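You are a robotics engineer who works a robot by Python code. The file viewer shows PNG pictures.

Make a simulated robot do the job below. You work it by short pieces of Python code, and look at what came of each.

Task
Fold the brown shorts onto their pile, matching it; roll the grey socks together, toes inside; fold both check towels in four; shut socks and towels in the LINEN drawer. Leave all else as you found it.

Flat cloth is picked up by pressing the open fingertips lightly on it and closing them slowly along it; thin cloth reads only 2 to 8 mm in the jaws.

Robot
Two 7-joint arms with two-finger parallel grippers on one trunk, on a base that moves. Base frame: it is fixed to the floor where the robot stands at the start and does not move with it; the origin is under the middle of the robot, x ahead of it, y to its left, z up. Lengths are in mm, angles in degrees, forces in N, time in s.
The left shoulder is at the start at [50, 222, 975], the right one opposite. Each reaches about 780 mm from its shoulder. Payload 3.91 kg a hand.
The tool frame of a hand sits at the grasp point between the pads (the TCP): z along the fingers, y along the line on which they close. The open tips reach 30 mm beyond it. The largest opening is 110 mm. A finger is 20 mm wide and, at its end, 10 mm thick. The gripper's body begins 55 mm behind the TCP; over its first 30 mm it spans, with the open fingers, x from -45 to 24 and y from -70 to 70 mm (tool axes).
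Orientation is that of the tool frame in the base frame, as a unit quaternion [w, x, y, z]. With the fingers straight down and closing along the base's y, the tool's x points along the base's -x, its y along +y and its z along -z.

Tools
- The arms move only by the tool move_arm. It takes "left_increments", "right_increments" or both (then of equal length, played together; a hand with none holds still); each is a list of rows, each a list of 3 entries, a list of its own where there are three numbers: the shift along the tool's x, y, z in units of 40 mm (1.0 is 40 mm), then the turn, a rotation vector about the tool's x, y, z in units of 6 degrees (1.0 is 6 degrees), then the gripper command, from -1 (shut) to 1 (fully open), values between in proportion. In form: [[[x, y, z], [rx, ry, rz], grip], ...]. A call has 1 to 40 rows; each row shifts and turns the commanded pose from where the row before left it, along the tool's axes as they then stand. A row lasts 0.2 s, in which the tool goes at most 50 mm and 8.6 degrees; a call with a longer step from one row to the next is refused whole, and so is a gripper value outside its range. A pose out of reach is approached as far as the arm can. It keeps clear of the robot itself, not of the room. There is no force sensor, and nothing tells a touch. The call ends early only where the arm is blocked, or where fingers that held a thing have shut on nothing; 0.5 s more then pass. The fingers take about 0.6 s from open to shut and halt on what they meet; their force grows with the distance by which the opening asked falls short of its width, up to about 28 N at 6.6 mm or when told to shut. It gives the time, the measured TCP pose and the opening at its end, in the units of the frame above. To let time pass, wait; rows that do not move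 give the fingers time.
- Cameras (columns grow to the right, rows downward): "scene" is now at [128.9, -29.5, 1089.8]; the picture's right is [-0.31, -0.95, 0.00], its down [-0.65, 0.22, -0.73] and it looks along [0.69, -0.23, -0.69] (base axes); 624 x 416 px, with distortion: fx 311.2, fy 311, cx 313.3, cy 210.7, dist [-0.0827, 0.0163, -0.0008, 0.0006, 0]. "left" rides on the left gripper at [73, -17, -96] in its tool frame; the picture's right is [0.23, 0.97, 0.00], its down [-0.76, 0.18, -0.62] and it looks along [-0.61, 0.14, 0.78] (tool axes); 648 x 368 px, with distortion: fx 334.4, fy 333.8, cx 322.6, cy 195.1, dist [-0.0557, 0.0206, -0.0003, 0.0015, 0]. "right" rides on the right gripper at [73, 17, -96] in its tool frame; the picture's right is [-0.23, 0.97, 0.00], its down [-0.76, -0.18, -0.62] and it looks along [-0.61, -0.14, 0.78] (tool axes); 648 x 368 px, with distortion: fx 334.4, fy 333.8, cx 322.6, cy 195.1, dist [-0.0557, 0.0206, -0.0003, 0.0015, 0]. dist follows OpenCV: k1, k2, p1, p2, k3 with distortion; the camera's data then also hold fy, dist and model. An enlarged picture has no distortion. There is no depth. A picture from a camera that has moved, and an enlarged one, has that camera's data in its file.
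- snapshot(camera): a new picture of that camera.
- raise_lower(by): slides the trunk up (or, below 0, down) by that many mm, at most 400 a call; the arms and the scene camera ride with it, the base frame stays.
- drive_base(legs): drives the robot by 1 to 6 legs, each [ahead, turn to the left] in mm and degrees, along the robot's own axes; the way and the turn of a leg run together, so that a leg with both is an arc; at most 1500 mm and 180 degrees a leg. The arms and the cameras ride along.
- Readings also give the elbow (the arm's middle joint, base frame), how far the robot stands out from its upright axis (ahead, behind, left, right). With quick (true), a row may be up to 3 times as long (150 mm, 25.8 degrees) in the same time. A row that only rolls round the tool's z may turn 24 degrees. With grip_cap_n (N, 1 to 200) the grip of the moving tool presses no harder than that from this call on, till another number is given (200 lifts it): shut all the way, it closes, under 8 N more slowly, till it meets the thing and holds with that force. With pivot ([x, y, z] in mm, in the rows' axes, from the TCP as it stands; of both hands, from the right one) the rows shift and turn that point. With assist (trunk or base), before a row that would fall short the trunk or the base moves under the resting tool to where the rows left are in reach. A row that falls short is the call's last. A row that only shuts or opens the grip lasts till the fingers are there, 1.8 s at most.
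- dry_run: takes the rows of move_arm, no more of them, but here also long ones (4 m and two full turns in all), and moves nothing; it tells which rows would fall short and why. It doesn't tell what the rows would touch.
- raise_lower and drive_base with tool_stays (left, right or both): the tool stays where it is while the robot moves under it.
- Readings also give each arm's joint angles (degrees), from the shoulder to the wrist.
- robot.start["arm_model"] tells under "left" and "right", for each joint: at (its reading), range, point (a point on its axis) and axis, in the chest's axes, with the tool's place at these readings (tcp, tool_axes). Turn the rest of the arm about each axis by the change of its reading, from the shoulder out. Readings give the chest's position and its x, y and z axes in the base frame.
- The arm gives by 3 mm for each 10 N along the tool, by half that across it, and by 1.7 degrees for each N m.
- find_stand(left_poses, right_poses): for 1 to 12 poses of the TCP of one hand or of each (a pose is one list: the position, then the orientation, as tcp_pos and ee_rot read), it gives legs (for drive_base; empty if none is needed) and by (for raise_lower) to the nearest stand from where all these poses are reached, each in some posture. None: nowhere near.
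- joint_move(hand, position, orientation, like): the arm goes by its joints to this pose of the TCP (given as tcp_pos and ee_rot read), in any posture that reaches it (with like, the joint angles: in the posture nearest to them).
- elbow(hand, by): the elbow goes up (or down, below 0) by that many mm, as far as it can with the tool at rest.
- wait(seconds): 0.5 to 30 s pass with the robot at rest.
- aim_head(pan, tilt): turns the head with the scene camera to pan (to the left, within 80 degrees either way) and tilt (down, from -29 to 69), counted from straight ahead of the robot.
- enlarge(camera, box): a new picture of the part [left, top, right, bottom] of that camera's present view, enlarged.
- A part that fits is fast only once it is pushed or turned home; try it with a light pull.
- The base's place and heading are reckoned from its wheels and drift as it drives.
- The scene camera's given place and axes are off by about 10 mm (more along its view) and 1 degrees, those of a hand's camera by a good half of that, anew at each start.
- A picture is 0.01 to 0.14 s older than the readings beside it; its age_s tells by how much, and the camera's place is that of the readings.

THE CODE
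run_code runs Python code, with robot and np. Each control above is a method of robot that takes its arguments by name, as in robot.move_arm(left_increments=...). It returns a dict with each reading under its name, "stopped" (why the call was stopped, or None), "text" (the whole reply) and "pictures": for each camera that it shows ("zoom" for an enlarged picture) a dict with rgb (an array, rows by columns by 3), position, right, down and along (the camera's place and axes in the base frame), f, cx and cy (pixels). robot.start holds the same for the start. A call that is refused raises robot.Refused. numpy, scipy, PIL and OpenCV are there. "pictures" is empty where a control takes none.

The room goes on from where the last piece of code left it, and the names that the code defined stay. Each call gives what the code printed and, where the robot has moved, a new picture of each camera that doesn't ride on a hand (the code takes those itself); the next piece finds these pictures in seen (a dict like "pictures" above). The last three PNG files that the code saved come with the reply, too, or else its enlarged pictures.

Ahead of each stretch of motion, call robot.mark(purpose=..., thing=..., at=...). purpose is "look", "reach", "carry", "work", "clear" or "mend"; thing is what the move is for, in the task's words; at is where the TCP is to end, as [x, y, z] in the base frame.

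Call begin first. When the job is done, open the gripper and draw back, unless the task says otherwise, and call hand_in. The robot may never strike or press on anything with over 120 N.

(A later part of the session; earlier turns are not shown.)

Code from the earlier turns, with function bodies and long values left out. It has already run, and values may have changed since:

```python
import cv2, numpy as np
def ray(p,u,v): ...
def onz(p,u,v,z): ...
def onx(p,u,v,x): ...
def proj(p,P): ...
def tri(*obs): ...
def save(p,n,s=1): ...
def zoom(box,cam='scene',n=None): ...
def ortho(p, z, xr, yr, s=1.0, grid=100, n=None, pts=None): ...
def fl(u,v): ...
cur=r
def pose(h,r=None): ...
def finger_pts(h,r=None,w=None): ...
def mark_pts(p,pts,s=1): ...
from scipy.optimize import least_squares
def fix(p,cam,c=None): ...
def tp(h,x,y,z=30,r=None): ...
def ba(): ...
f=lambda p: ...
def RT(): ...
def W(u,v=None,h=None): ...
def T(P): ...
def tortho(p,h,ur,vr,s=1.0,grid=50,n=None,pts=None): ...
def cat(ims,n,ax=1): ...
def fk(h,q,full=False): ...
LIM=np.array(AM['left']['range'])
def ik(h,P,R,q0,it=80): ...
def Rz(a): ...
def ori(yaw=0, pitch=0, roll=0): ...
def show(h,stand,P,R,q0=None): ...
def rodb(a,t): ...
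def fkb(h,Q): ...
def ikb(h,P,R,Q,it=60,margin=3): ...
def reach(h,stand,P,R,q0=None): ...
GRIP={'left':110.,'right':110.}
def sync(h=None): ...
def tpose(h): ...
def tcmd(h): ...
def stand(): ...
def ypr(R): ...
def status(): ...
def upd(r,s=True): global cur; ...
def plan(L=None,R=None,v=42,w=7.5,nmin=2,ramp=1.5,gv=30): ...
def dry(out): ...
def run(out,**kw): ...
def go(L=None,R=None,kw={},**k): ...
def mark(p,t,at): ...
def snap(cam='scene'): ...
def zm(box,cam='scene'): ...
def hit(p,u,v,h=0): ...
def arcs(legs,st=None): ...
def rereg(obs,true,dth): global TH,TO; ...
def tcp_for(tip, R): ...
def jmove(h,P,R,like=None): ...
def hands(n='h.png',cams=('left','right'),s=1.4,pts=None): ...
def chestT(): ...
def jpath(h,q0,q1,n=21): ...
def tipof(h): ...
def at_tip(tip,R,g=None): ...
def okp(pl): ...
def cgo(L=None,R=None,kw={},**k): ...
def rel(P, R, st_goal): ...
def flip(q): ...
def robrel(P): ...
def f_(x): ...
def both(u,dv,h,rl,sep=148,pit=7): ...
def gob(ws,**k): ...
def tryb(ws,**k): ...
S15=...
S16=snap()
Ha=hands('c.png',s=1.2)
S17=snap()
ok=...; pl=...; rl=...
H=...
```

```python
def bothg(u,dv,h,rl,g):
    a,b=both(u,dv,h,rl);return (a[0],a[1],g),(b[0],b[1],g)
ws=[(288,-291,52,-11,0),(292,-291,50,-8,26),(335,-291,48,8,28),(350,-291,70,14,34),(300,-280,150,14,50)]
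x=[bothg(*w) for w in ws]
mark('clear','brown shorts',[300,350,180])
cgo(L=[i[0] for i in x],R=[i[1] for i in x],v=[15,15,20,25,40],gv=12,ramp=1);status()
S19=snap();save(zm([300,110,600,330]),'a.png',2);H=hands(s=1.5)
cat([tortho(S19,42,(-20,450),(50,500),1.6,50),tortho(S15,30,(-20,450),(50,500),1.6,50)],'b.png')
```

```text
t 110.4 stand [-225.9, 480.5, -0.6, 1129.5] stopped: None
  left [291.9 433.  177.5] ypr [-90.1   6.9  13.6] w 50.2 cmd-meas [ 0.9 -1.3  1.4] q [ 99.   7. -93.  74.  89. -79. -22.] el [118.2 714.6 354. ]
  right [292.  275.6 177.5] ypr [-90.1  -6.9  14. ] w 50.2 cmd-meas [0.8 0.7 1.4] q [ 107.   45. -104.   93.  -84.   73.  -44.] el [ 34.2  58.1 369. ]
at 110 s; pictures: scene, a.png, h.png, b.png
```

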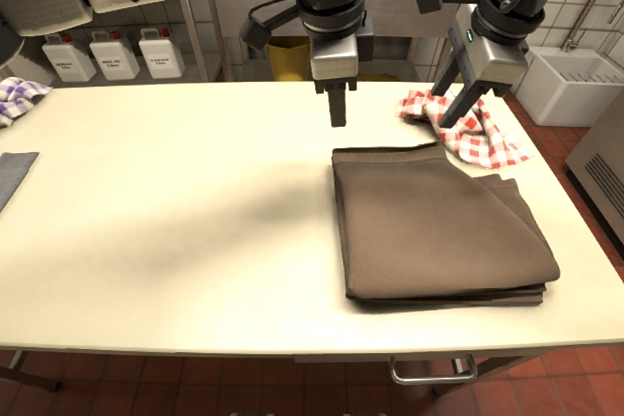

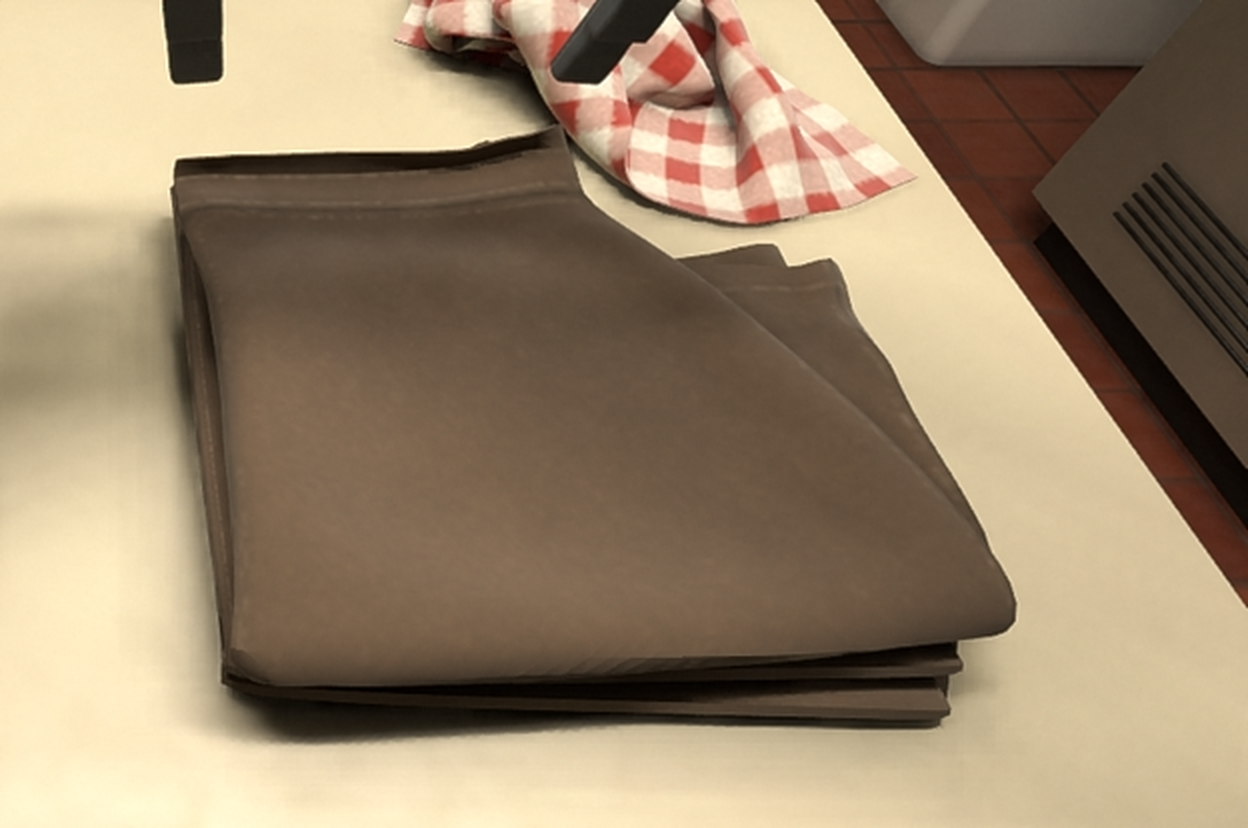

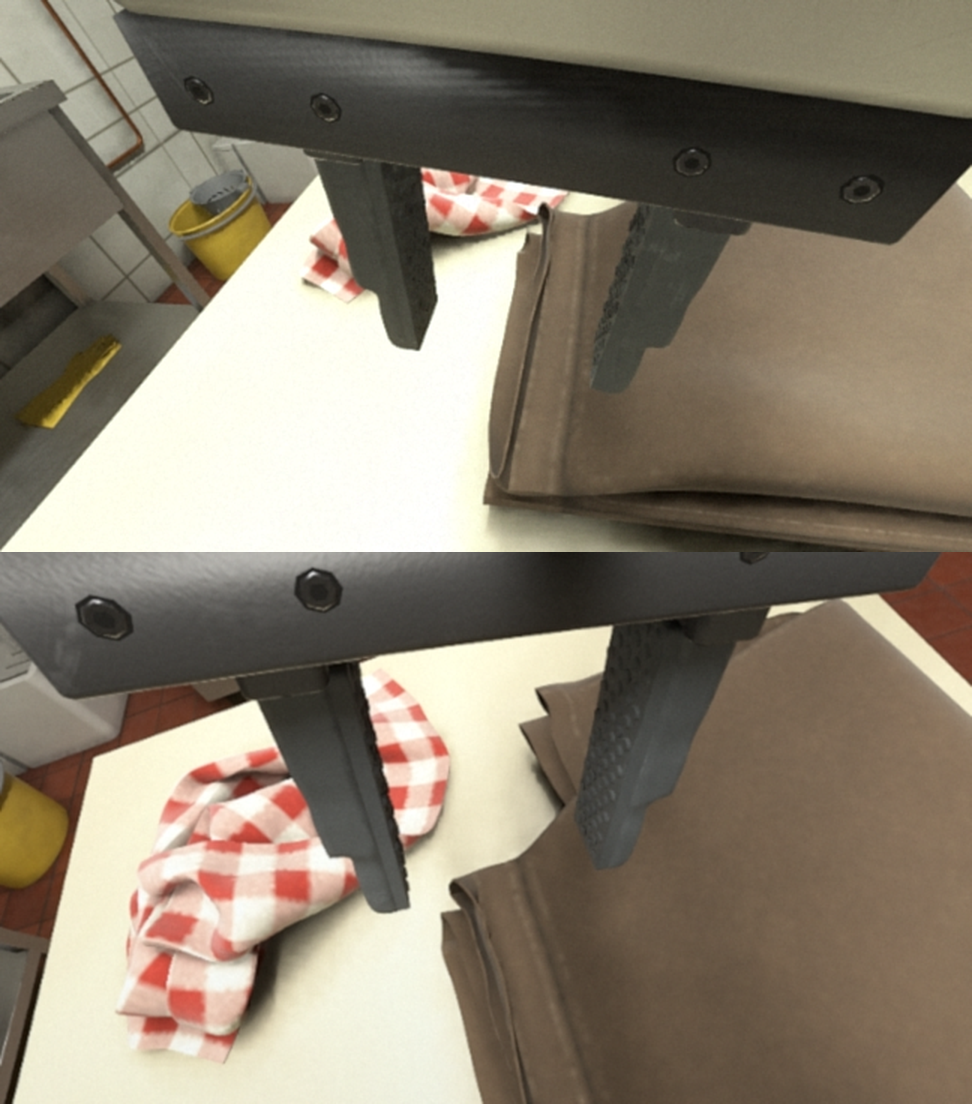

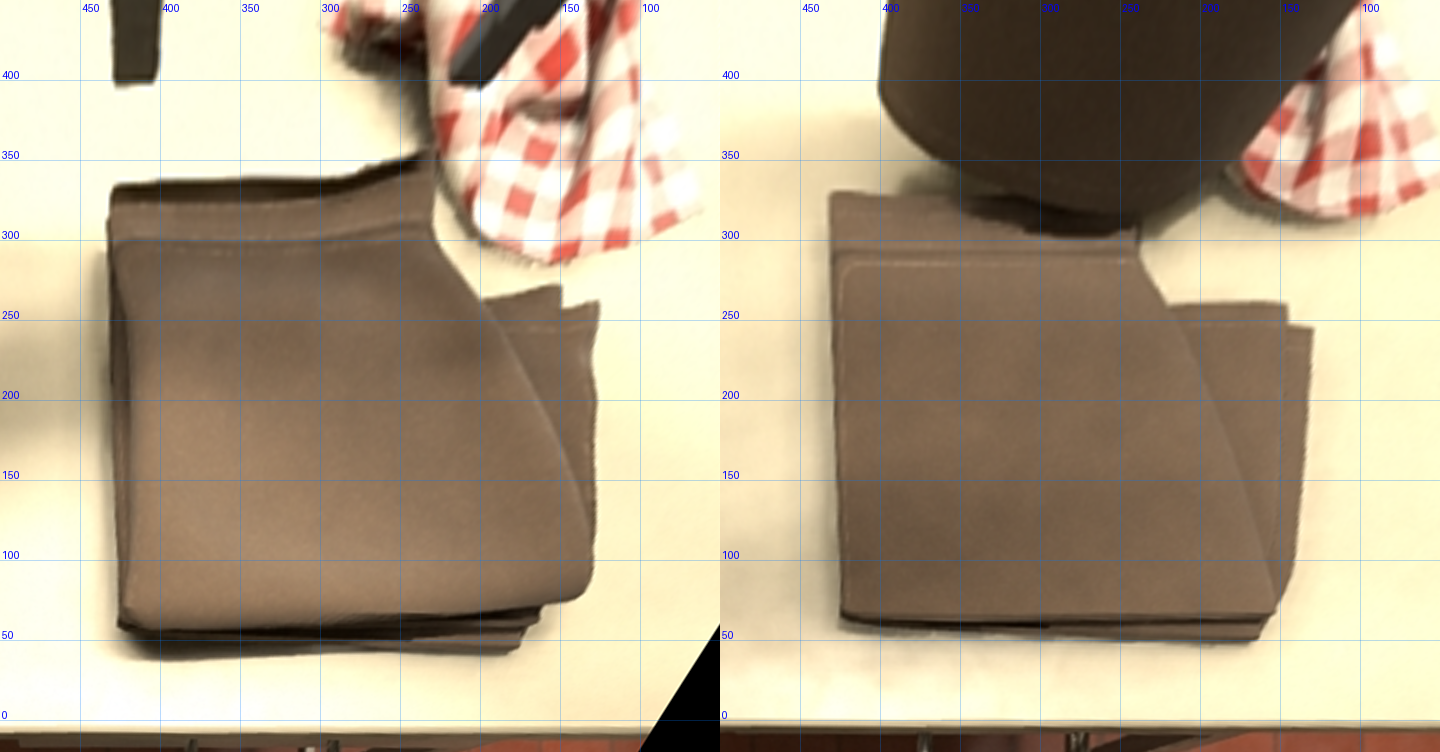

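```python
def camat(h,P,R):
    p=snap(h);Pw,Rw=pose(h);Pn=W(P);Rn=RT()@R;M=Rn@Rw.T;q=dict(p)
    q['position']=Pn+M@(p['position']-Pw)
    for k in('right','down','along'):q[k]=M@p[k]
    return q
cl=camat('left',[88.9,719.8,150],ori(-90.4,8.9,6.1));cr=camat('right',[87.3,543.3,150.5],ori(-90.4,-8.7,5.9))
cl2=camat('left',[74.8,711.8,34.8],ori(-90.2,7.1,6.1));cl3=camat('left',[100.3,711,118.5],ori(-90,7.1,14.1));cr3=camat('right',[101.2,556.8,118.7],ori(-89.9,-7.2,14.1))
g=lambda u,v:(647-u/1.5,367-v/1.5)
for n,obs in dict(Lcover_front=[(cl,*g(789,509)),(cr,*g(750,973-552)),(cl2,*g(823,444)),(cl3,*g(902,486)),(cr3,*g(848,926-552))],Rcover_rear=[(cl,*g(836,282)),(cr,*g(735,714-552)),(cl3,*g(930,228)),(cr3,*g(811,650-552))],Rcover_front=[(cl,*g(755,324)),(cl3,*g(833,287)),(cr3,*g(728,726-552))],Rknee_link=[(cl,*g(742,437)),(cl3,*g(833,413)),(cl2,*g(765,383))],Rwheel_top=[(cl,*g(780,452)),(cl3,*g(890,425))]).items():
    X,e=tri(*obs);print(n,robrel(X),e)
RT1=zm([390,75,545,180]);save(RT1,'a.png',2)
```

```text
Lcover_front [ 85.1  83.8 555.6] [1.3, 3.3, 1.3, 0.7, 4.4]
Rcover_rear [  15.2 -157.9  637.9] [0.9, 0.5, 1.9, 1.7]
Rcover_front [  85.8 -151.4  557.7] [1.9, 1.3, 0.6]
Rknee_link [ 66.9 -81.  403.5] [3.0, 1.7, 4.3]
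Rwheel_top [147.5 121.7 710.2] [1.5, 1.5]
at 110 s; pictures: a.png
```

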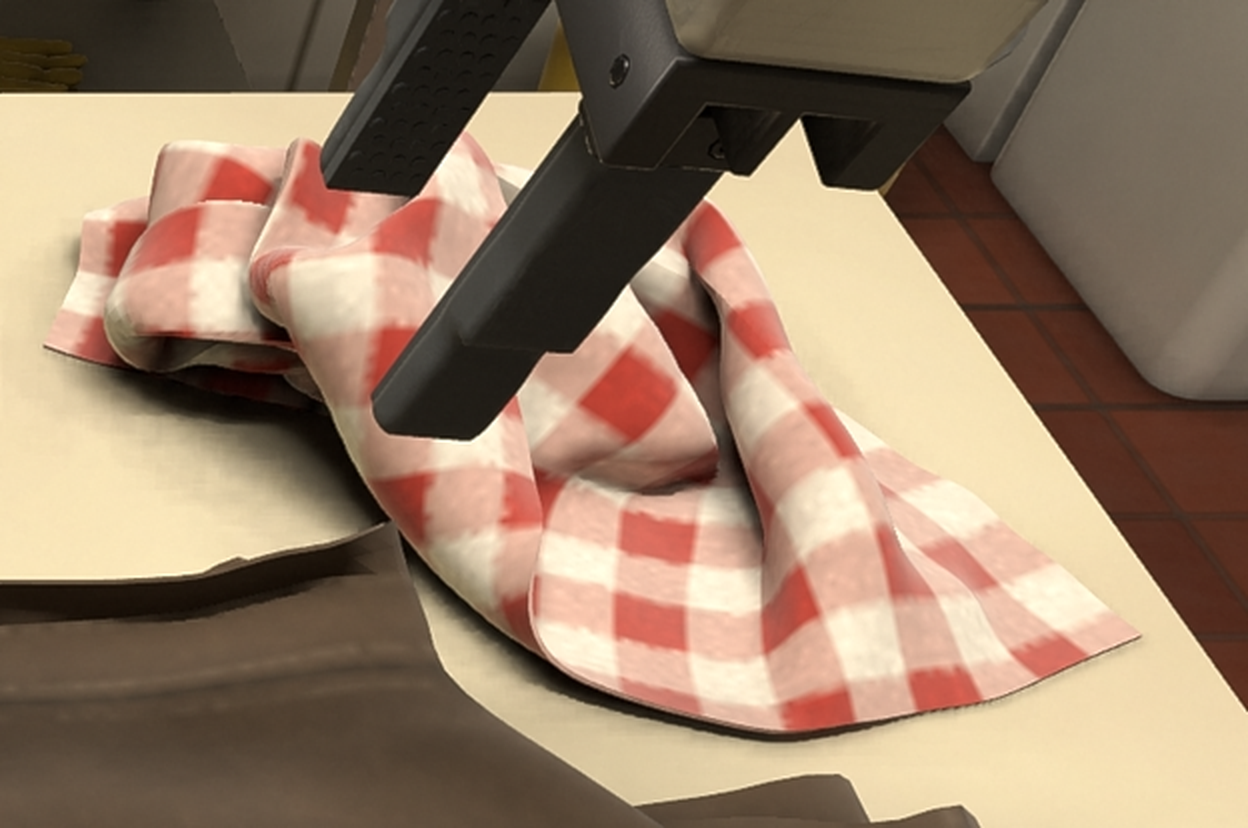

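```python
def route(G,init,fixed=(),wts=0.05):
    init=np.array(init,float);free=[(i,j) for i in range(len(init)) for j in(0,1) if (i,j) not in fixed]
    def mk(x):
        l=init.copy()
        for k,(i,j) in enumerate(free): l[i,j]=x[k]
        return l
    x0=np.array([init[i,j] for i,j in free]);sc=np.array([1 if j==0 else 4 for i,j in free])
    x=least_squares(lambda x:np.append((arcs(mk(x))-G)*[1,1,5],wts*sc*(x-x0)),x0).x
    legs=[[float(round(a,1)) for a in l] for l in mk(x)];print(legs,[arcs(legs[:i+1]).round() for i in range(len(legs))]);return legs
legs=route([-198,1130,0],[[-150,85],[610,0],[180,-85]])
mark('reach','grey socks',[320,1080,178])
upd(robot.drive_base(legs=legs));status()
S20=snap();save(S20,'a.png',2);H=hands(s=1.2)
tortho(S20,2,(-50,680),(700,1500),1.4,50,n='b.png')
```

```text
[[-148.0, 89.3], [626.3, 1.3], [182.3, -89.9]] [array([-322.,  388.,   89.]), array([-315., 1014.,   90.]), array([-199., 1130.,    0.])]
t 121.5 stand [-173.3, 1119.5, -1.0, 1129.5] stopped: None
  left [ 346.1 1072.5  177.3] ypr [-90.5   6.9  13.8] w 50.2 cmd-meas [0. 0. 0.] q [ 99.   7. -93.  74.  89. -79. -22.] el [ 175.4 1355.6  354. ]
  right [344.2 915.7 176.6] ypr [-90.4  -6.8  13.7] w 50.2 cmd-meas [0. 0. 0.] q [ 106.   45. -104.   93.  -84.   73.  -44.] el [ 85.2 700.  369. ]
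at 122 s; pictures: scene, a.png, h.png, b.png
```

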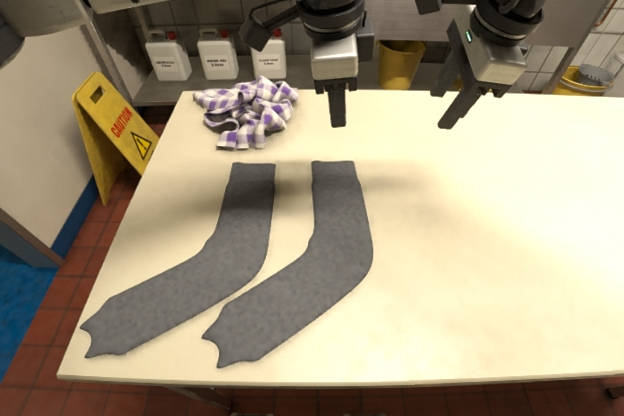

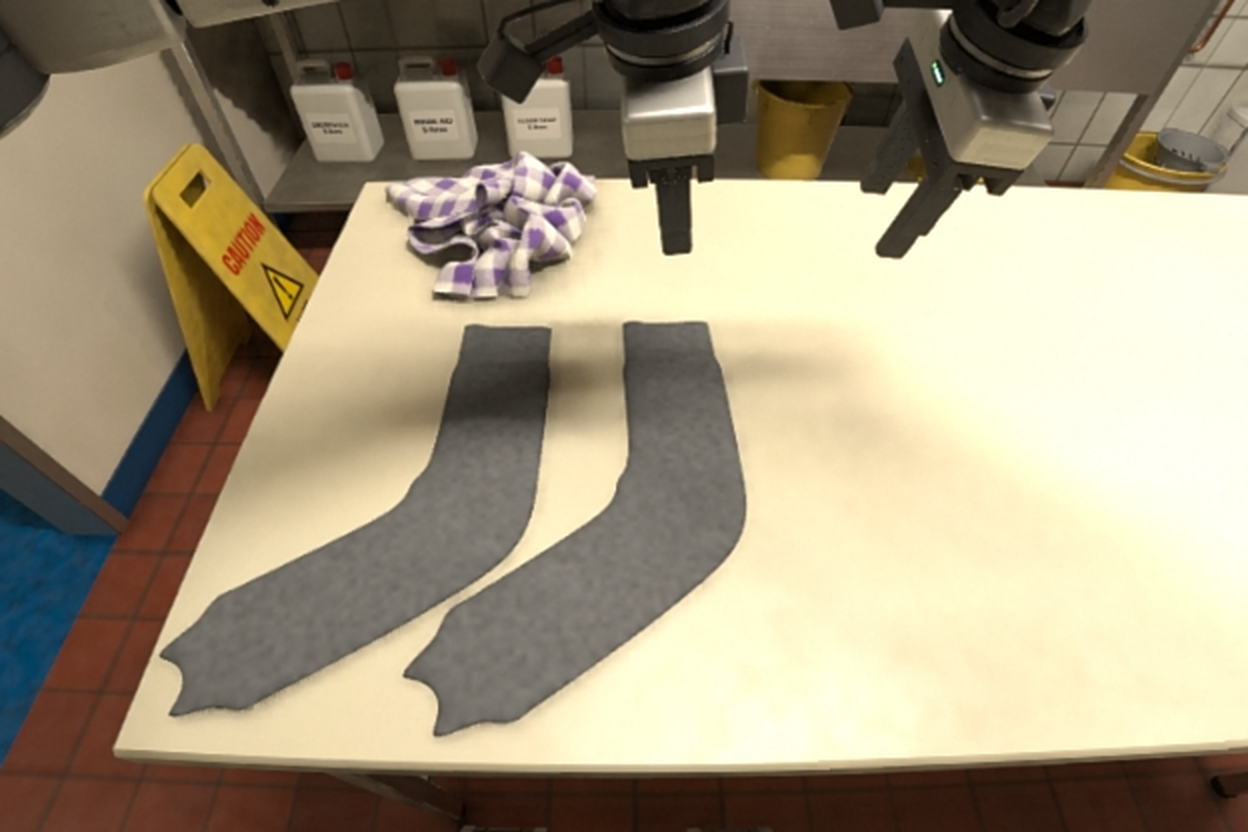

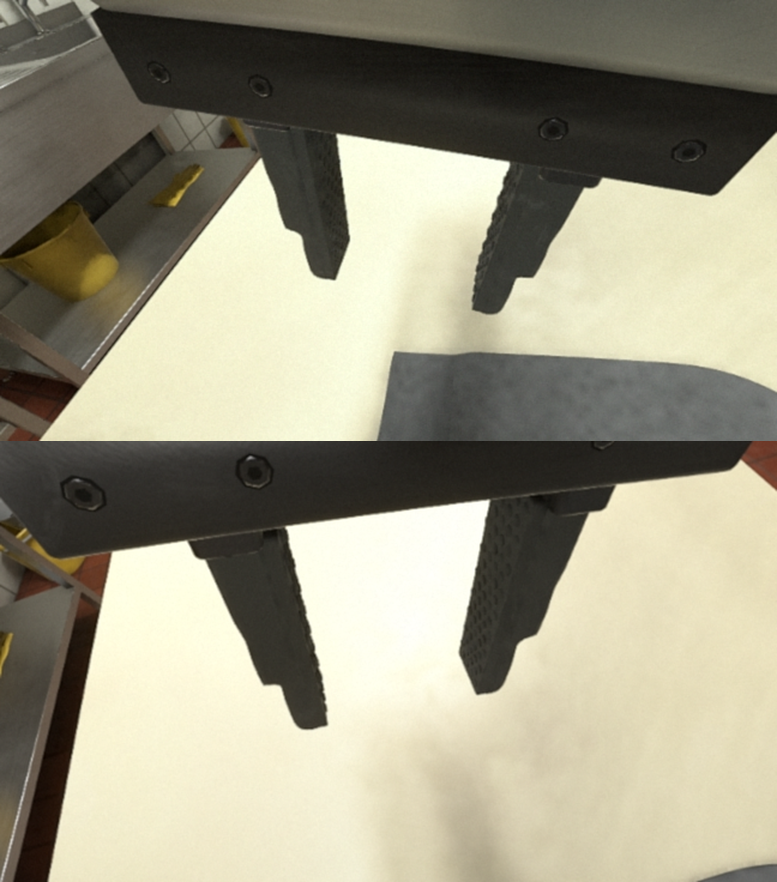

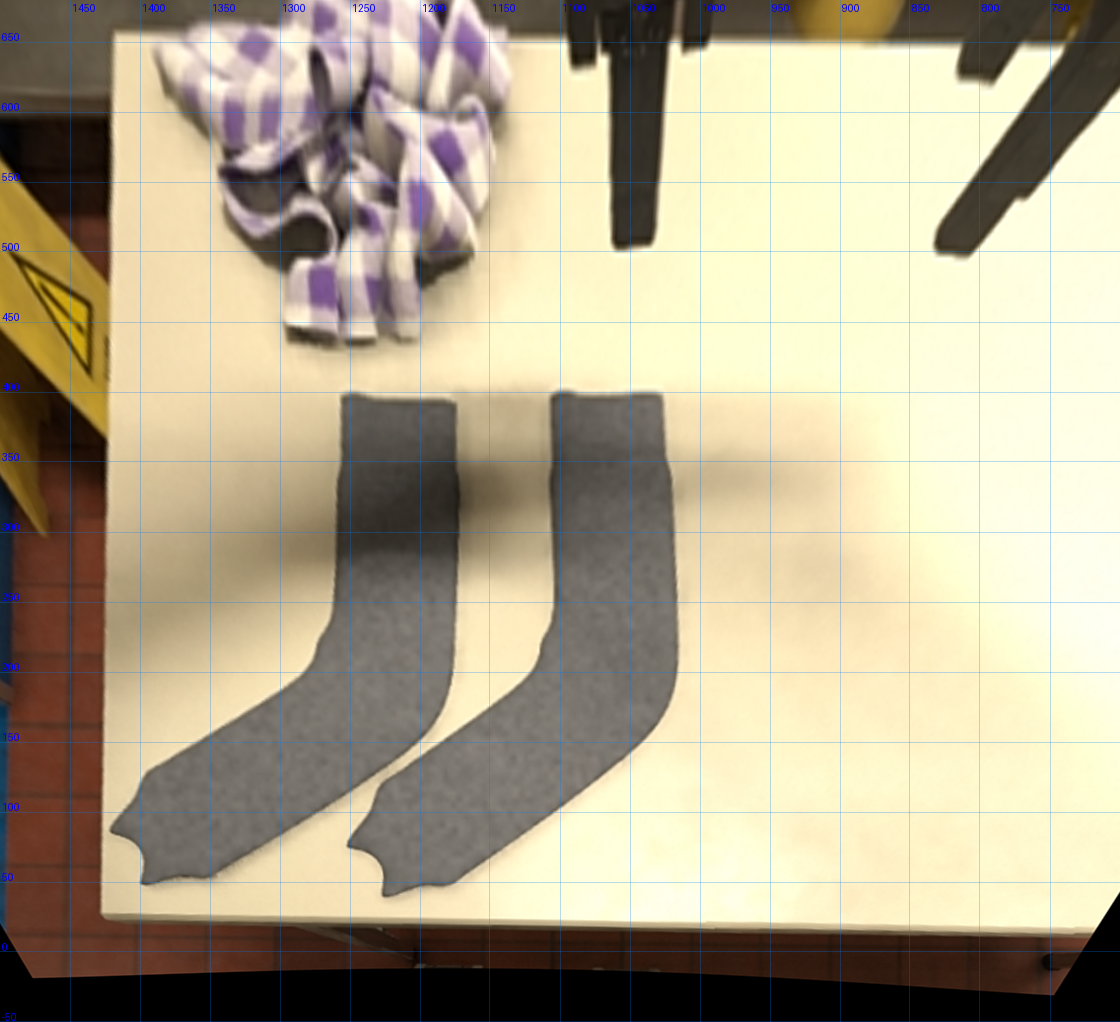

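```python
rereg((25,1427),(0,1424),-0.85);print(stand())
for n,(u,v) in dict(Bl=(466,325),Br=(551,328),Al=(624,323),Ar=(708,322),fl=(116,749),fr=(1200,748),Atoe1=(403,676),Atoe2=(436,736),Ainner=(620,490),Aheel=(738,545)).items(): print(n,hit(S20,u/2-.25,v/2-.25,2))
RT2=zm([180,60,315,160]);save(RT2,'c.png',2)
cB=(hit(S20,232.75,162.25,2)+hit(S20,275.25,163.75,2))/2;cA=(hit(S20,311.75,161.25,2)+hit(S20,353.75,160.75,2))/2;print(cA,cB)
RC=ori(-90,0,-3)
tb=np.array([cB[0]-14,cB[1],0])
mark('reach','grey sock, cuff',tb+[0,0,30])
cgo(L=[at_tip(tb+[0,-10,60],ori(-90,2,0),44),at_tip(tb+[0,0,22],RC,44),at_tip(tb+[0,0,-0.5],RC,44)],v=[40,30,14]);status()
H=hands(cams=['left'],s=1.8)
```

```text
(np.float64(-193.7), np.float64(1113.6), np.float64(-0.2), 1129.5)
Bl [ 375.8 1258.2    2. ]
Br [ 371.1 1176.9    2. ]
Al [ 377.8 1108.2    2. ]
Ar [ 379.3 1028.5    2. ]
fl [   2.7 1422.9    2. ]
fr [ -0.1 748.5   2. ]
Atoe1 [  53.1 1249.9    2. ]
Atoe2 [  17.6 1222.5    2. ]
Ainner [ 193.3 1111.3    2. ]
Aheel [ 146.5 1026.     2. ]
[ 378.6 1068.3    2. ] [ 373.5 1217.5    2. ]
t 123.6 stand [-193.7, 1113.6, -0.2, 1129.3] stopped: None
  left [ 361.  1217.5   31.5] ypr [-90.    0.   -2.8] w 44.2 cmd-meas [-0.   0.1 -2. ] q [ 84.  15. -98.  56.  92. -81. -48.] el [ 147.5 1393.7  275. ]
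  right [326.5 917.1 176.8] ypr [-89.7  -6.8  13.7] w 50.2 cmd-meas [ 0.2  0.3 -0.2] q [ 106.   45. -104.   93.  -84.   73.  -44.] el [ 71. 698. 369.]
at 124 s; pictures: scene, c.png, h.png
```

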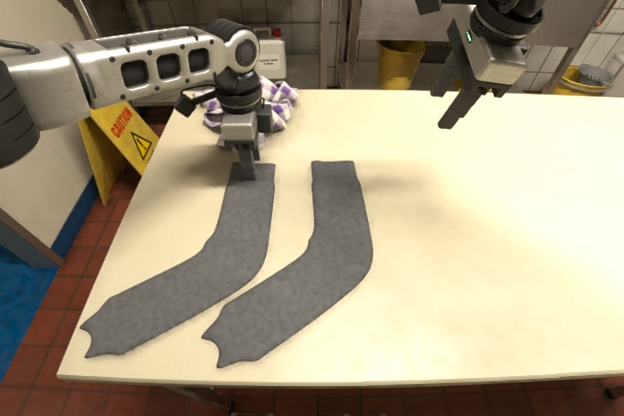

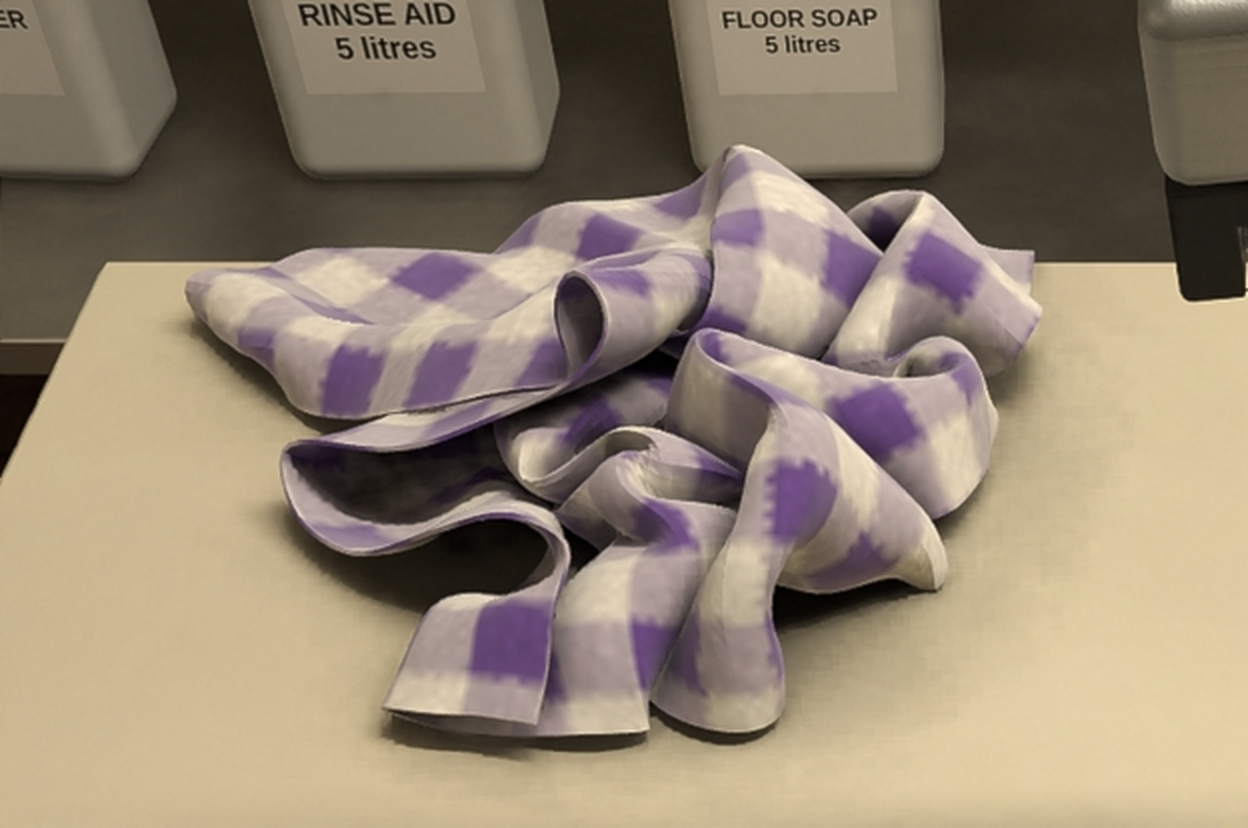

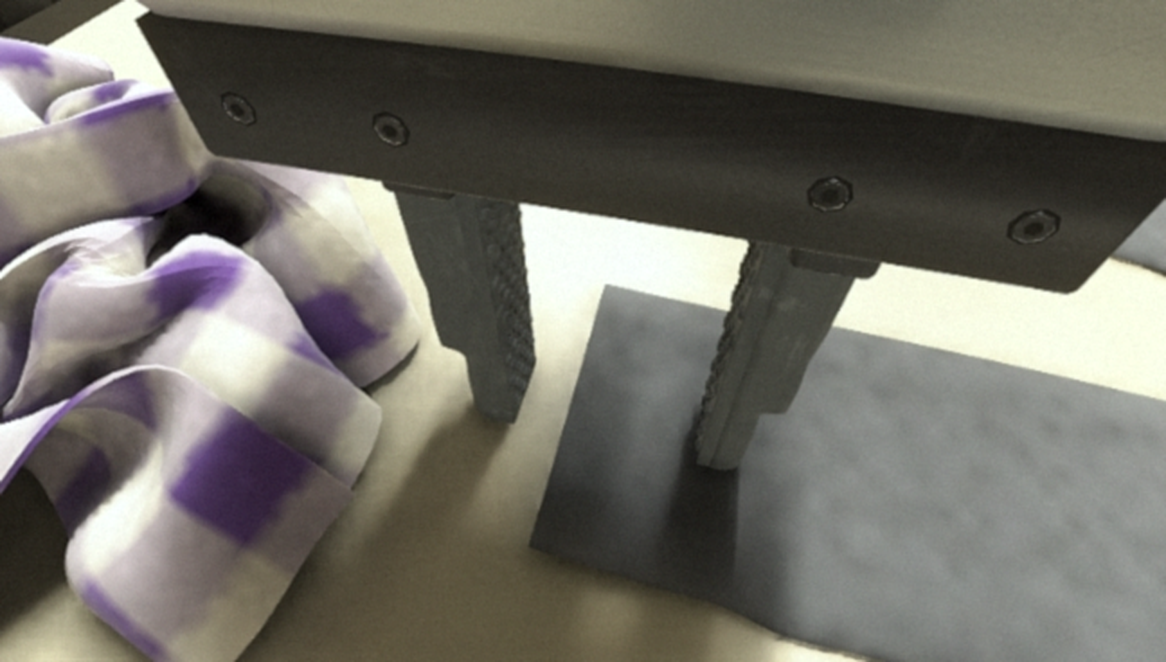

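```python
def pinch(L=None,R=None,n=3):
    # close slowly while shifting a little (dP given per hand)
    kw={}
    for h,k,d in(('left','L',L),('right','R',R)):
        if d is not None:
            P,Rm=tcmd(h);dP,R2=d if isinstance(d,tuple) else (d,None)
            if R2 is None: kw[k]=[(P+dP,None,0)]
            else: kw[k]=[at_tip(P+30*Rm[:,2]+dP,R2,0)]
    g=max(GRIP[h] for h,d in(('left',L),('right',R)) if d is not None)
    return go(**kw,gv=g/n,ramp=0.01,nmin=n)
pinch(L=(np.array([-3,0,-1.]),ori(-90,0,-8)),n=4);status()
if cur['left_width']>1.5:
    ta=np.array([cA[0]-30,cA[1],0])
    mark('carry','grey sock, onto the other sock',ta+[0,0,45])
    cgo(L=[at_tip(tb+[-15,-5,45],ori(-90,3,-5)),at_tip([290,1090,105],ori(-90,5,0)),at_tip([300,1050,85],ori(-90,5,-5)),at_tip(ta+[0,-3,16],ori(-90,3,-14))],
        R=[(None,None),at_tip([335,860,140],ori(-90,-5,3),50),(None,None),(None,None)],v=28);status()
S21=snap();save(zm([70,100,420,380]),'a.png',2);H=hands(cams=['left'],s=1.8)
```

```text
t 124.8 stand [-193.6, 1113.6, -0.3, 1129.2] stopped: None
  left [ 362.  1217.6   31.5] ypr [-89.9   0.   -7.8] w 3.0 cmd-meas [-1.4 -0.1 -3.3] q [ 83.  11. -96.  48.  95. -86. -53.] el [ 150.1 1373.8  271. ]
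  right [326.5 916.9 176.5] ypr [-89.7  -6.8  13.7] w 50.2 cmd-meas [0.2 0.5 0.1] q [ 106.   45. -104.   93.  -84.   73.  -44.] el [ 71. 698. 369.]
DRY: left hand would fall short: row 13, 14 (row 13: joint 2 at its end (1 is at the shoulder); short by 17.0 mm and 1.0 degrees; no clear posture reaches the last pose from here; it does with the base 100.0 mm ahead and 0.0 to the left; it does with the tool turned by [-5.0, -30.0, 2.0] degrees about the base axes; with assist the robot looks for a place from which the rows are in reach)
Traceback (most recent call last):
  File "code43", line 16, in <module>
    cgo(L=[at_tip(tb+[-15,-5,45],ori(-90,3,-5)),at_tip([290,1090,105],ori(-90,5,0)),at_tip([300,1050,85],ori(-90,5,-5)),at_tip(ta+[0,-3,16],ori(-90,3,-14))],
    ~~~^^^^^^^^^^^^^^^^^^^^^^^^^^^^^^^^^^^^^^^^^^^^^^^^^^^^^^^^^^^^^^^^^^^^^^^^^^^^^^^^^^^^^^^^^^^^^^^^^^^^^^^^^^^^^^^^^^^^^^^^^^^^^^^^^^^^^^^^^^^^^^^^^^^^^^
  File "code23", line 8, in cgo
    if not okp(pl): raise RuntimeError('not in reach')
                    ^^^^^^^^^^^^^^^^^^^^^^^^^^^^^^^^^^
RuntimeError: not in reach
at 125 s; pictures: scene
```

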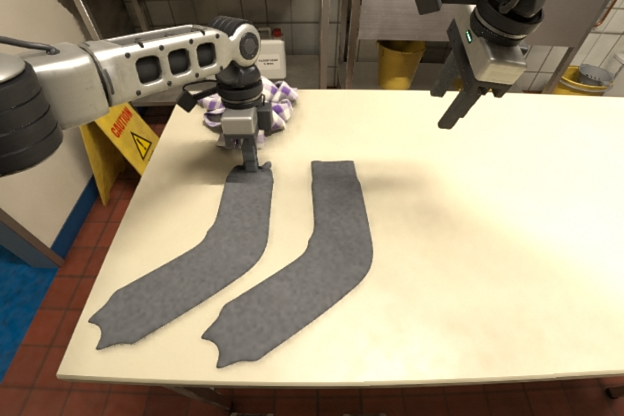

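```python
mark('carry','grey sock, onto the other sock',ta+[0,0,45])
cgo(L=[at_tip(tb+[-15,-5,45],ori(-90,3,-5)),at_tip([290,1090,105],ori(-90,10,0)),at_tip([300,1050,85],ori(-90,16,-3)),at_tip(ta+[2,-3,16],ori(-90,14,-6))],
    R=[(None,None),at_tip([335,860,140],ori(-90,-5,3),50),(None,None),(None,None)],v=28);status()
S21=snap();save(zm([70,100,420,380]),'a.png',2);H=hands(cams=['left'],s=1.8)
```

```text
t 128.0 stand [-193.7, 1113.6, -0.2, 1128.2] stopped: None
  left [ 353.7 1073.2   44.8] ypr [-90.2  14.3  -6.1] w 3.0 cmd-meas [-0.1 -0.6  0.1] q [ 81.  -4. -90.  38.  99. -78. -49.] el [ 148.5 1298.4  263. ]
  right [333.5 857.5 170. ] ypr [-90.   -4.8   2.8] w 50.2 cmd-meas [-0.  -0.1 -0.2] q [ 105.   44. -104.   80.  -76.   84.  -57.] el [ 72.9 698.4 362. ]
at 128 s; pictures: scene, a.png, h.png
```

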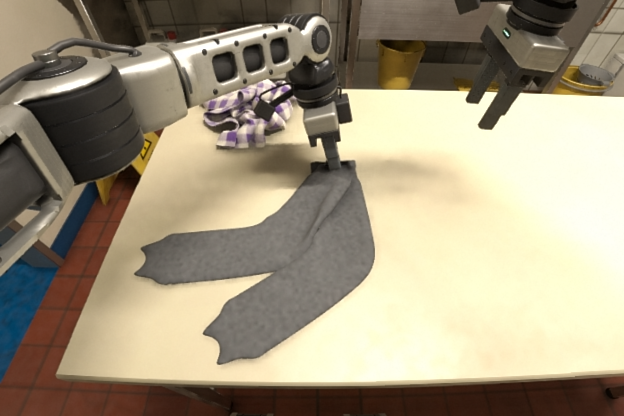

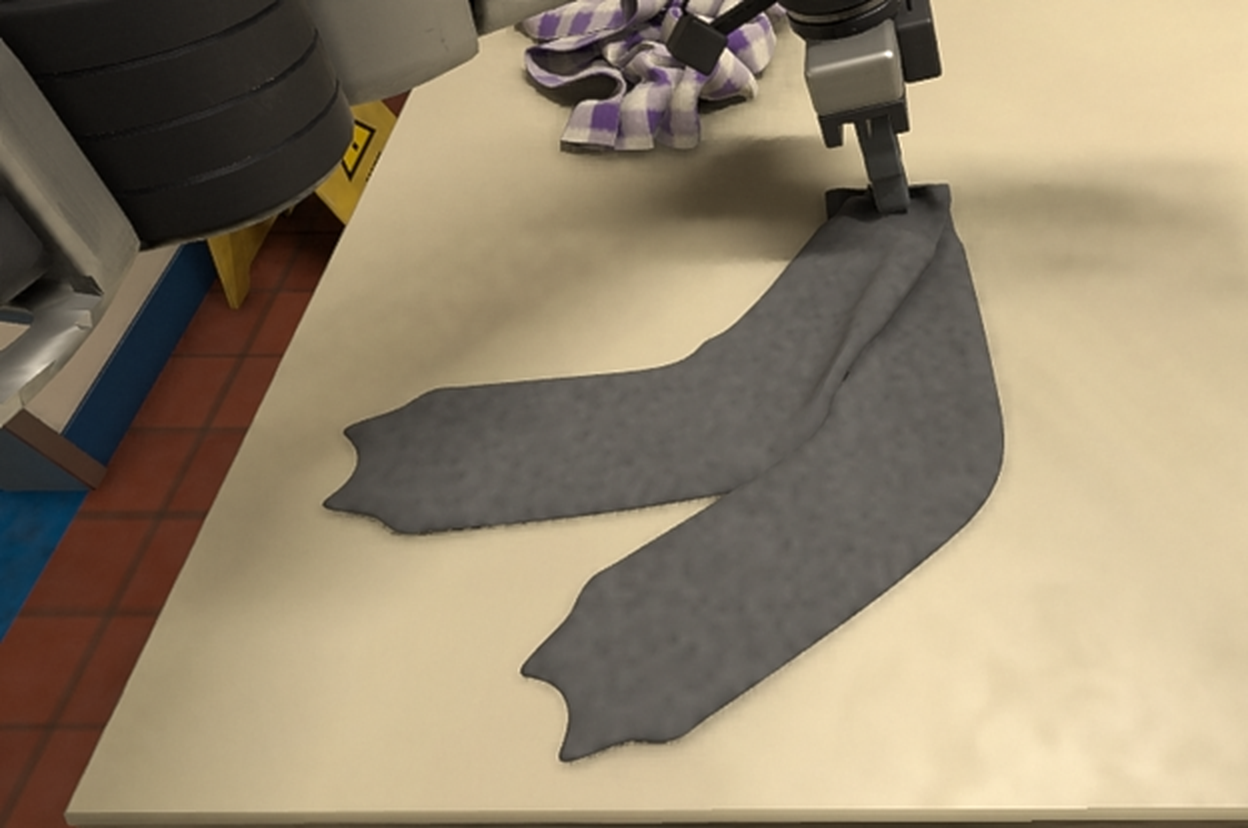

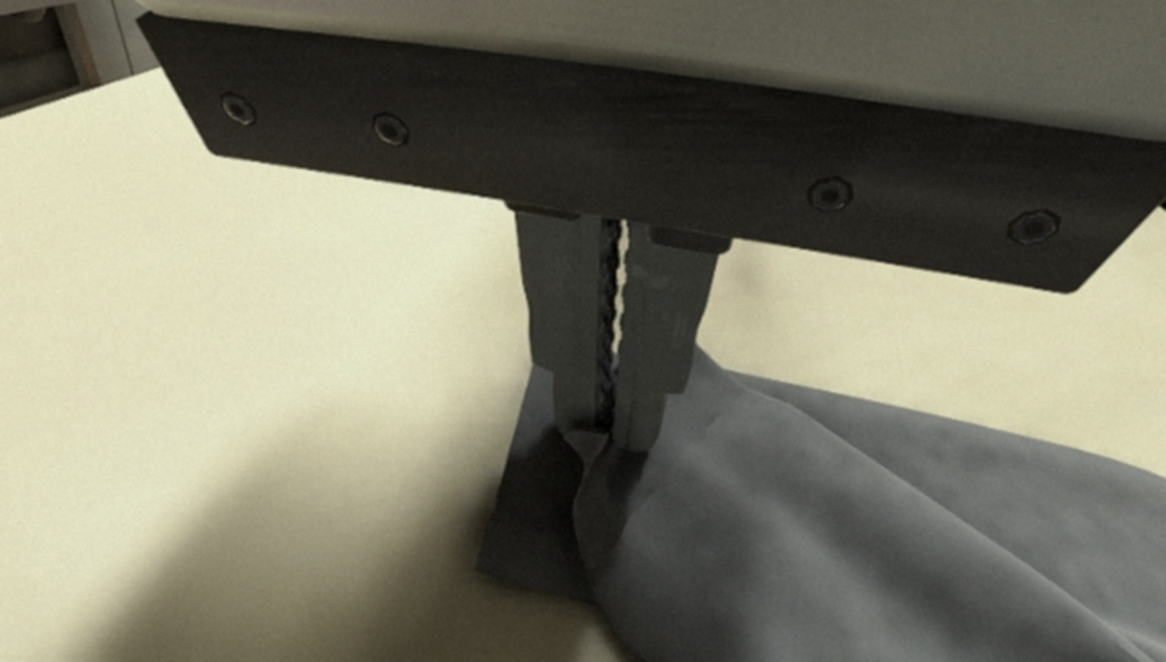

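```python
cgo(L=[at_tip(ta+[13,0,9],ori(-90,15,-4))],v=15)
mark('clear','grey sock',[300,1230,170])
cgo(L=[at_tip(ta+[15,0,9],ori(-90,15,-3),22),at_tip(ta+[30,2,14],ori(-90,15,2),26),at_tip(ta+[20,30,70],ori(-90,20,2),30),at_tip([280,1220,150],ori(-90,40,0),60)],v=[12,15,35,42],gv=14,ramp=1);status()
S22=snap();z=zm([230,120,410,240]);save(z,'a.png',2);tortho(z,3,(250,450),(950,1200),4,25,n='b.png')
```

```text
t 131.5 stand [-193.7, 1113.5, -0.3, 1128.9] stopped: None
  left [ 279.6 1239.3  172.9] ypr [-90.1  40.1   0.1] w 60.1 cmd-meas [ 0.4 -0.1  0.1] q [ 82.  50. -77.  96. 114. -69. -48.] el [  64.1 1551.4  283. ]
  right [333.5 857.2 170. ] ypr [-90.   -4.9   2.9] w 50.2 cmd-meas [-0.1  0.2 -0.2] q [ 105.   44. -104.   80.  -76.   84.  -57.] el [ 72.9 698.4 362. ]
at 132 s; pictures: scene, a.png, b.png
```

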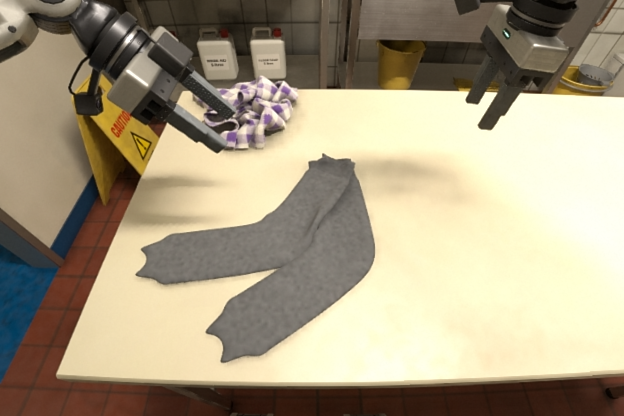

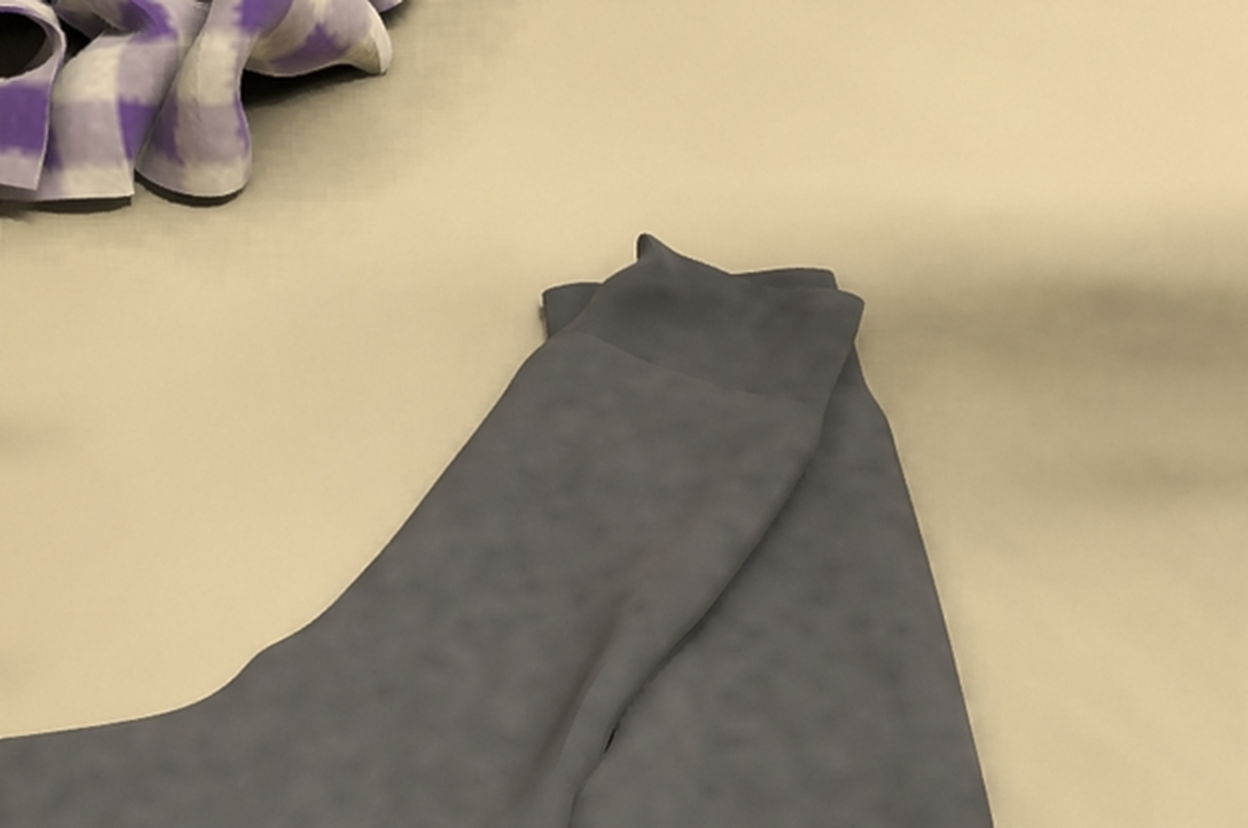

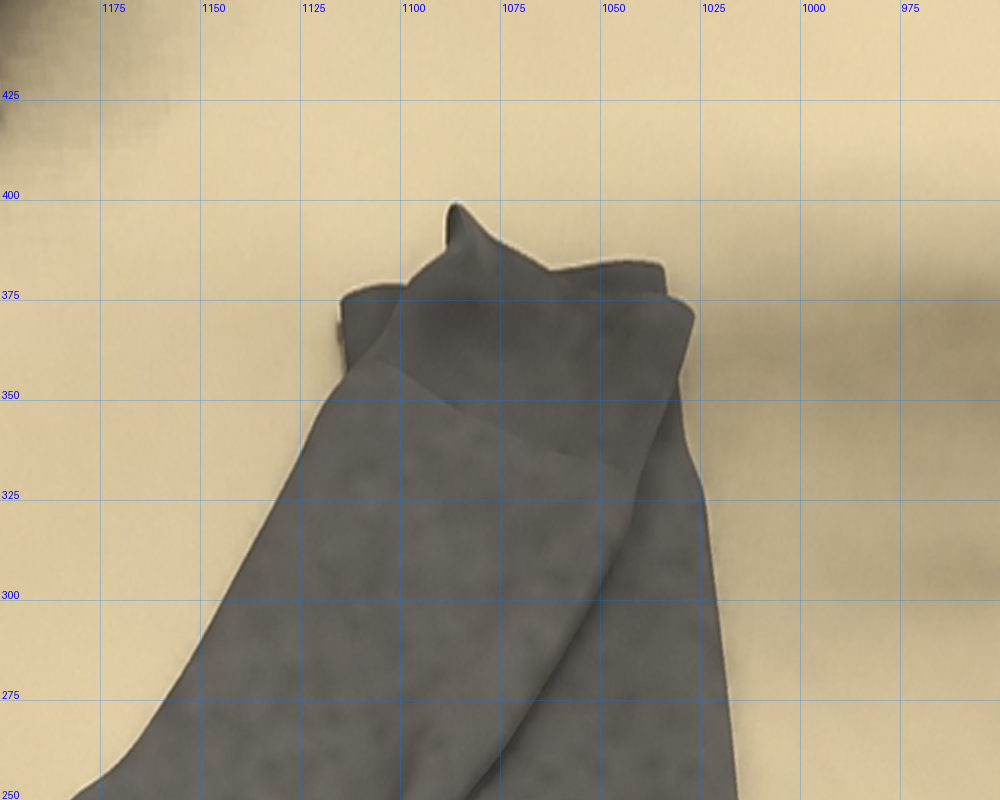

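```python
def fkT(h,q):
    M,o=chestT();p,r,pts,ax=fkb(h,np.array([q],float));return M@p[0]+o,M@r[0],pts[0]@M.T+o
def straight(h,P,zdir,q0,j5=-160,j7=-165,wdir=300):
    zdir=np.array(zdir,float)/np.linalg.norm(zdir)
    def res(x):
        p,r,_=fkT(h,[*x,j5,0,j7]);return np.concatenate([p-P,wdir*(r[:,2]-zdir)])
    s=least_squares(res,q0,bounds=(LIM[:4,0]+4,LIM[:4,1]-4));q=np.array([*s.x,j5,0,j7]);return q,fkT(h,q)
for P,zd in[([240,990,215],[.26,-.96,0]),([240,990,215],[.26,-.92,-.28]),([200,990,230],[.15,-.96,-.2])]:
    q,(p,r,pts)=straight('left',np.array(P,float),zd,[80,30,-90,100]);print(np.round(q),p,'x',np.round(r[:,0],2).tolist(),'y',np.round(r[:,1],2).tolist(),'z',np.round(r[:,2],2).tolist(),'el',pts[3])
for j5,j7 in[(-160,-165),(0,0),(160,165)]:
    p,r,_=fkT('left',[*q[:4],j5,0,j7]);print(p,np.round(r[:,2],3).tolist())
```

```text
[  69.   27.  -85.  104. -160.    0. -165.] [245.  992.3 213.2] x [0.58, 0.13, -0.8] y [0.78, 0.19, 0.59] z [0.23, -0.97, 0.01] el [ 115.  1452.8  214.8]
[ 100.   24. -109.  104. -160.    0. -165.] [250.6 993.9 216.7] x [0.82, 0.32, -0.47] y [0.53, -0.14, 0.84] z [0.2, -0.94, -0.29] el [ 134.3 1437.9  352. ]
[  95.   28. -103.  111. -160.    0. -165.] [206.  992.7 230.4] x [0.8, 0.21, -0.56] y [0.59, -0.1, 0.8] z [0.12, -0.97, -0.2] el [ 130.1 1455.1  326.7]
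[206.  992.7 230.4] [0.118, -0.972, -0.202]
[206.  992.7 230.4] [0.117, -0.972, -0.202]
[206.1 992.7 230.3] [0.118, -0.972, -0.202]
at 132 s; pictures: none, as the robot has not moved
```

```python
RC=ori(-98,0,-4);tc=np.array([367,1070,0.])
mark('reach','grey socks, both cuffs',tc+[0,0,30])
cgo(R=[at_tip(tc+[-10,-60,85],ori(-95,-3,0),54),at_tip(tc+[0,0,25],RC,54),at_tip(tc+[0,0,0],RC,54)],v=[42,30,14]);status()
H0=hands('c.png',cams=['right'],s=1.5)
pinch(R=(np.array([-5,1,-1.]),ori(-98,0,-10)),n=4);status()
if cur['right_width']>2:
    mark('carry','grey socks',[320,1060,130])
    cgo(R=[at_tip(tc+[-15,0,35],ori(-96,-2,-5)),at_tip([320,1062,100],ori(-88,-5,8))],v=25);status()
S23=snap();save(zm([120,60,480,330]),'a.png',2);H=hands(s=1.5)
```

```text
t 134.0 stand [-193.7, 1113.6, -0.3, 1130.0] stopped: None
  left [ 279.1 1238.9  173.1] ypr [-90.1  40.1   0.1] w 60.1 cmd-meas [ 0.9  0.3 -0.1] q [ 81.  49. -77.  96. 114. -69. -48.] el [  65.1 1551.6  284. ]
  right [ 369.2 1070.2   32.7] ypr [-97.8  -0.1  -3.8] w 53.5 cmd-meas [-0.2 -0.5 -2.8] q [  86.    1. -107.   41.  -76.   79.  -44.] el [151.2 906.6 286. ]
t 135.6 stand [-193.6, 1113.6, -0.3, 1129.9] stopped: None
  left [ 279.1 1239.   173. ] ypr [-90.1  40.1   0.1] w 60.1 cmd-meas [ 0.9  0.2 -0. ] q [ 81.  49. -77.  96. 114. -69. -48.] el [  65.1 1551.6  283. ]
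  right [ 368.3 1070.4   33.1] ypr [-98.    0.1  -9.7] w 4.3 cmd-meas [-1.1 -0.1 -4.6] q [  84.   -5. -105.   26.  -73.   86.  -52.] el [147.3 939.4 274. ]
t 137.6 stand [-193.6, 1113.6, -0.3, 1130.4] stopped: None
  left [ 279.6 1239.1  172.7] ypr [-90.   40.1   0. ] w 60.1 cmd-meas [0.4 0.2 0.3] q [ 81.  49. -77.  96. 114. -69. -48.] el [  64.1 1551.4  284. ]
  right [ 316.5 1059.   129.9] ypr [-87.9  -5.1   8. ] w 4.0 cmd-meas [-0.6  0.2 -0.3] q [ 102.   21. -105.   84.  -83.   72.  -31.] el [133.3 802.8 362. ]
at 138 s; pictures: scene, c.png, a.png, h.png
```

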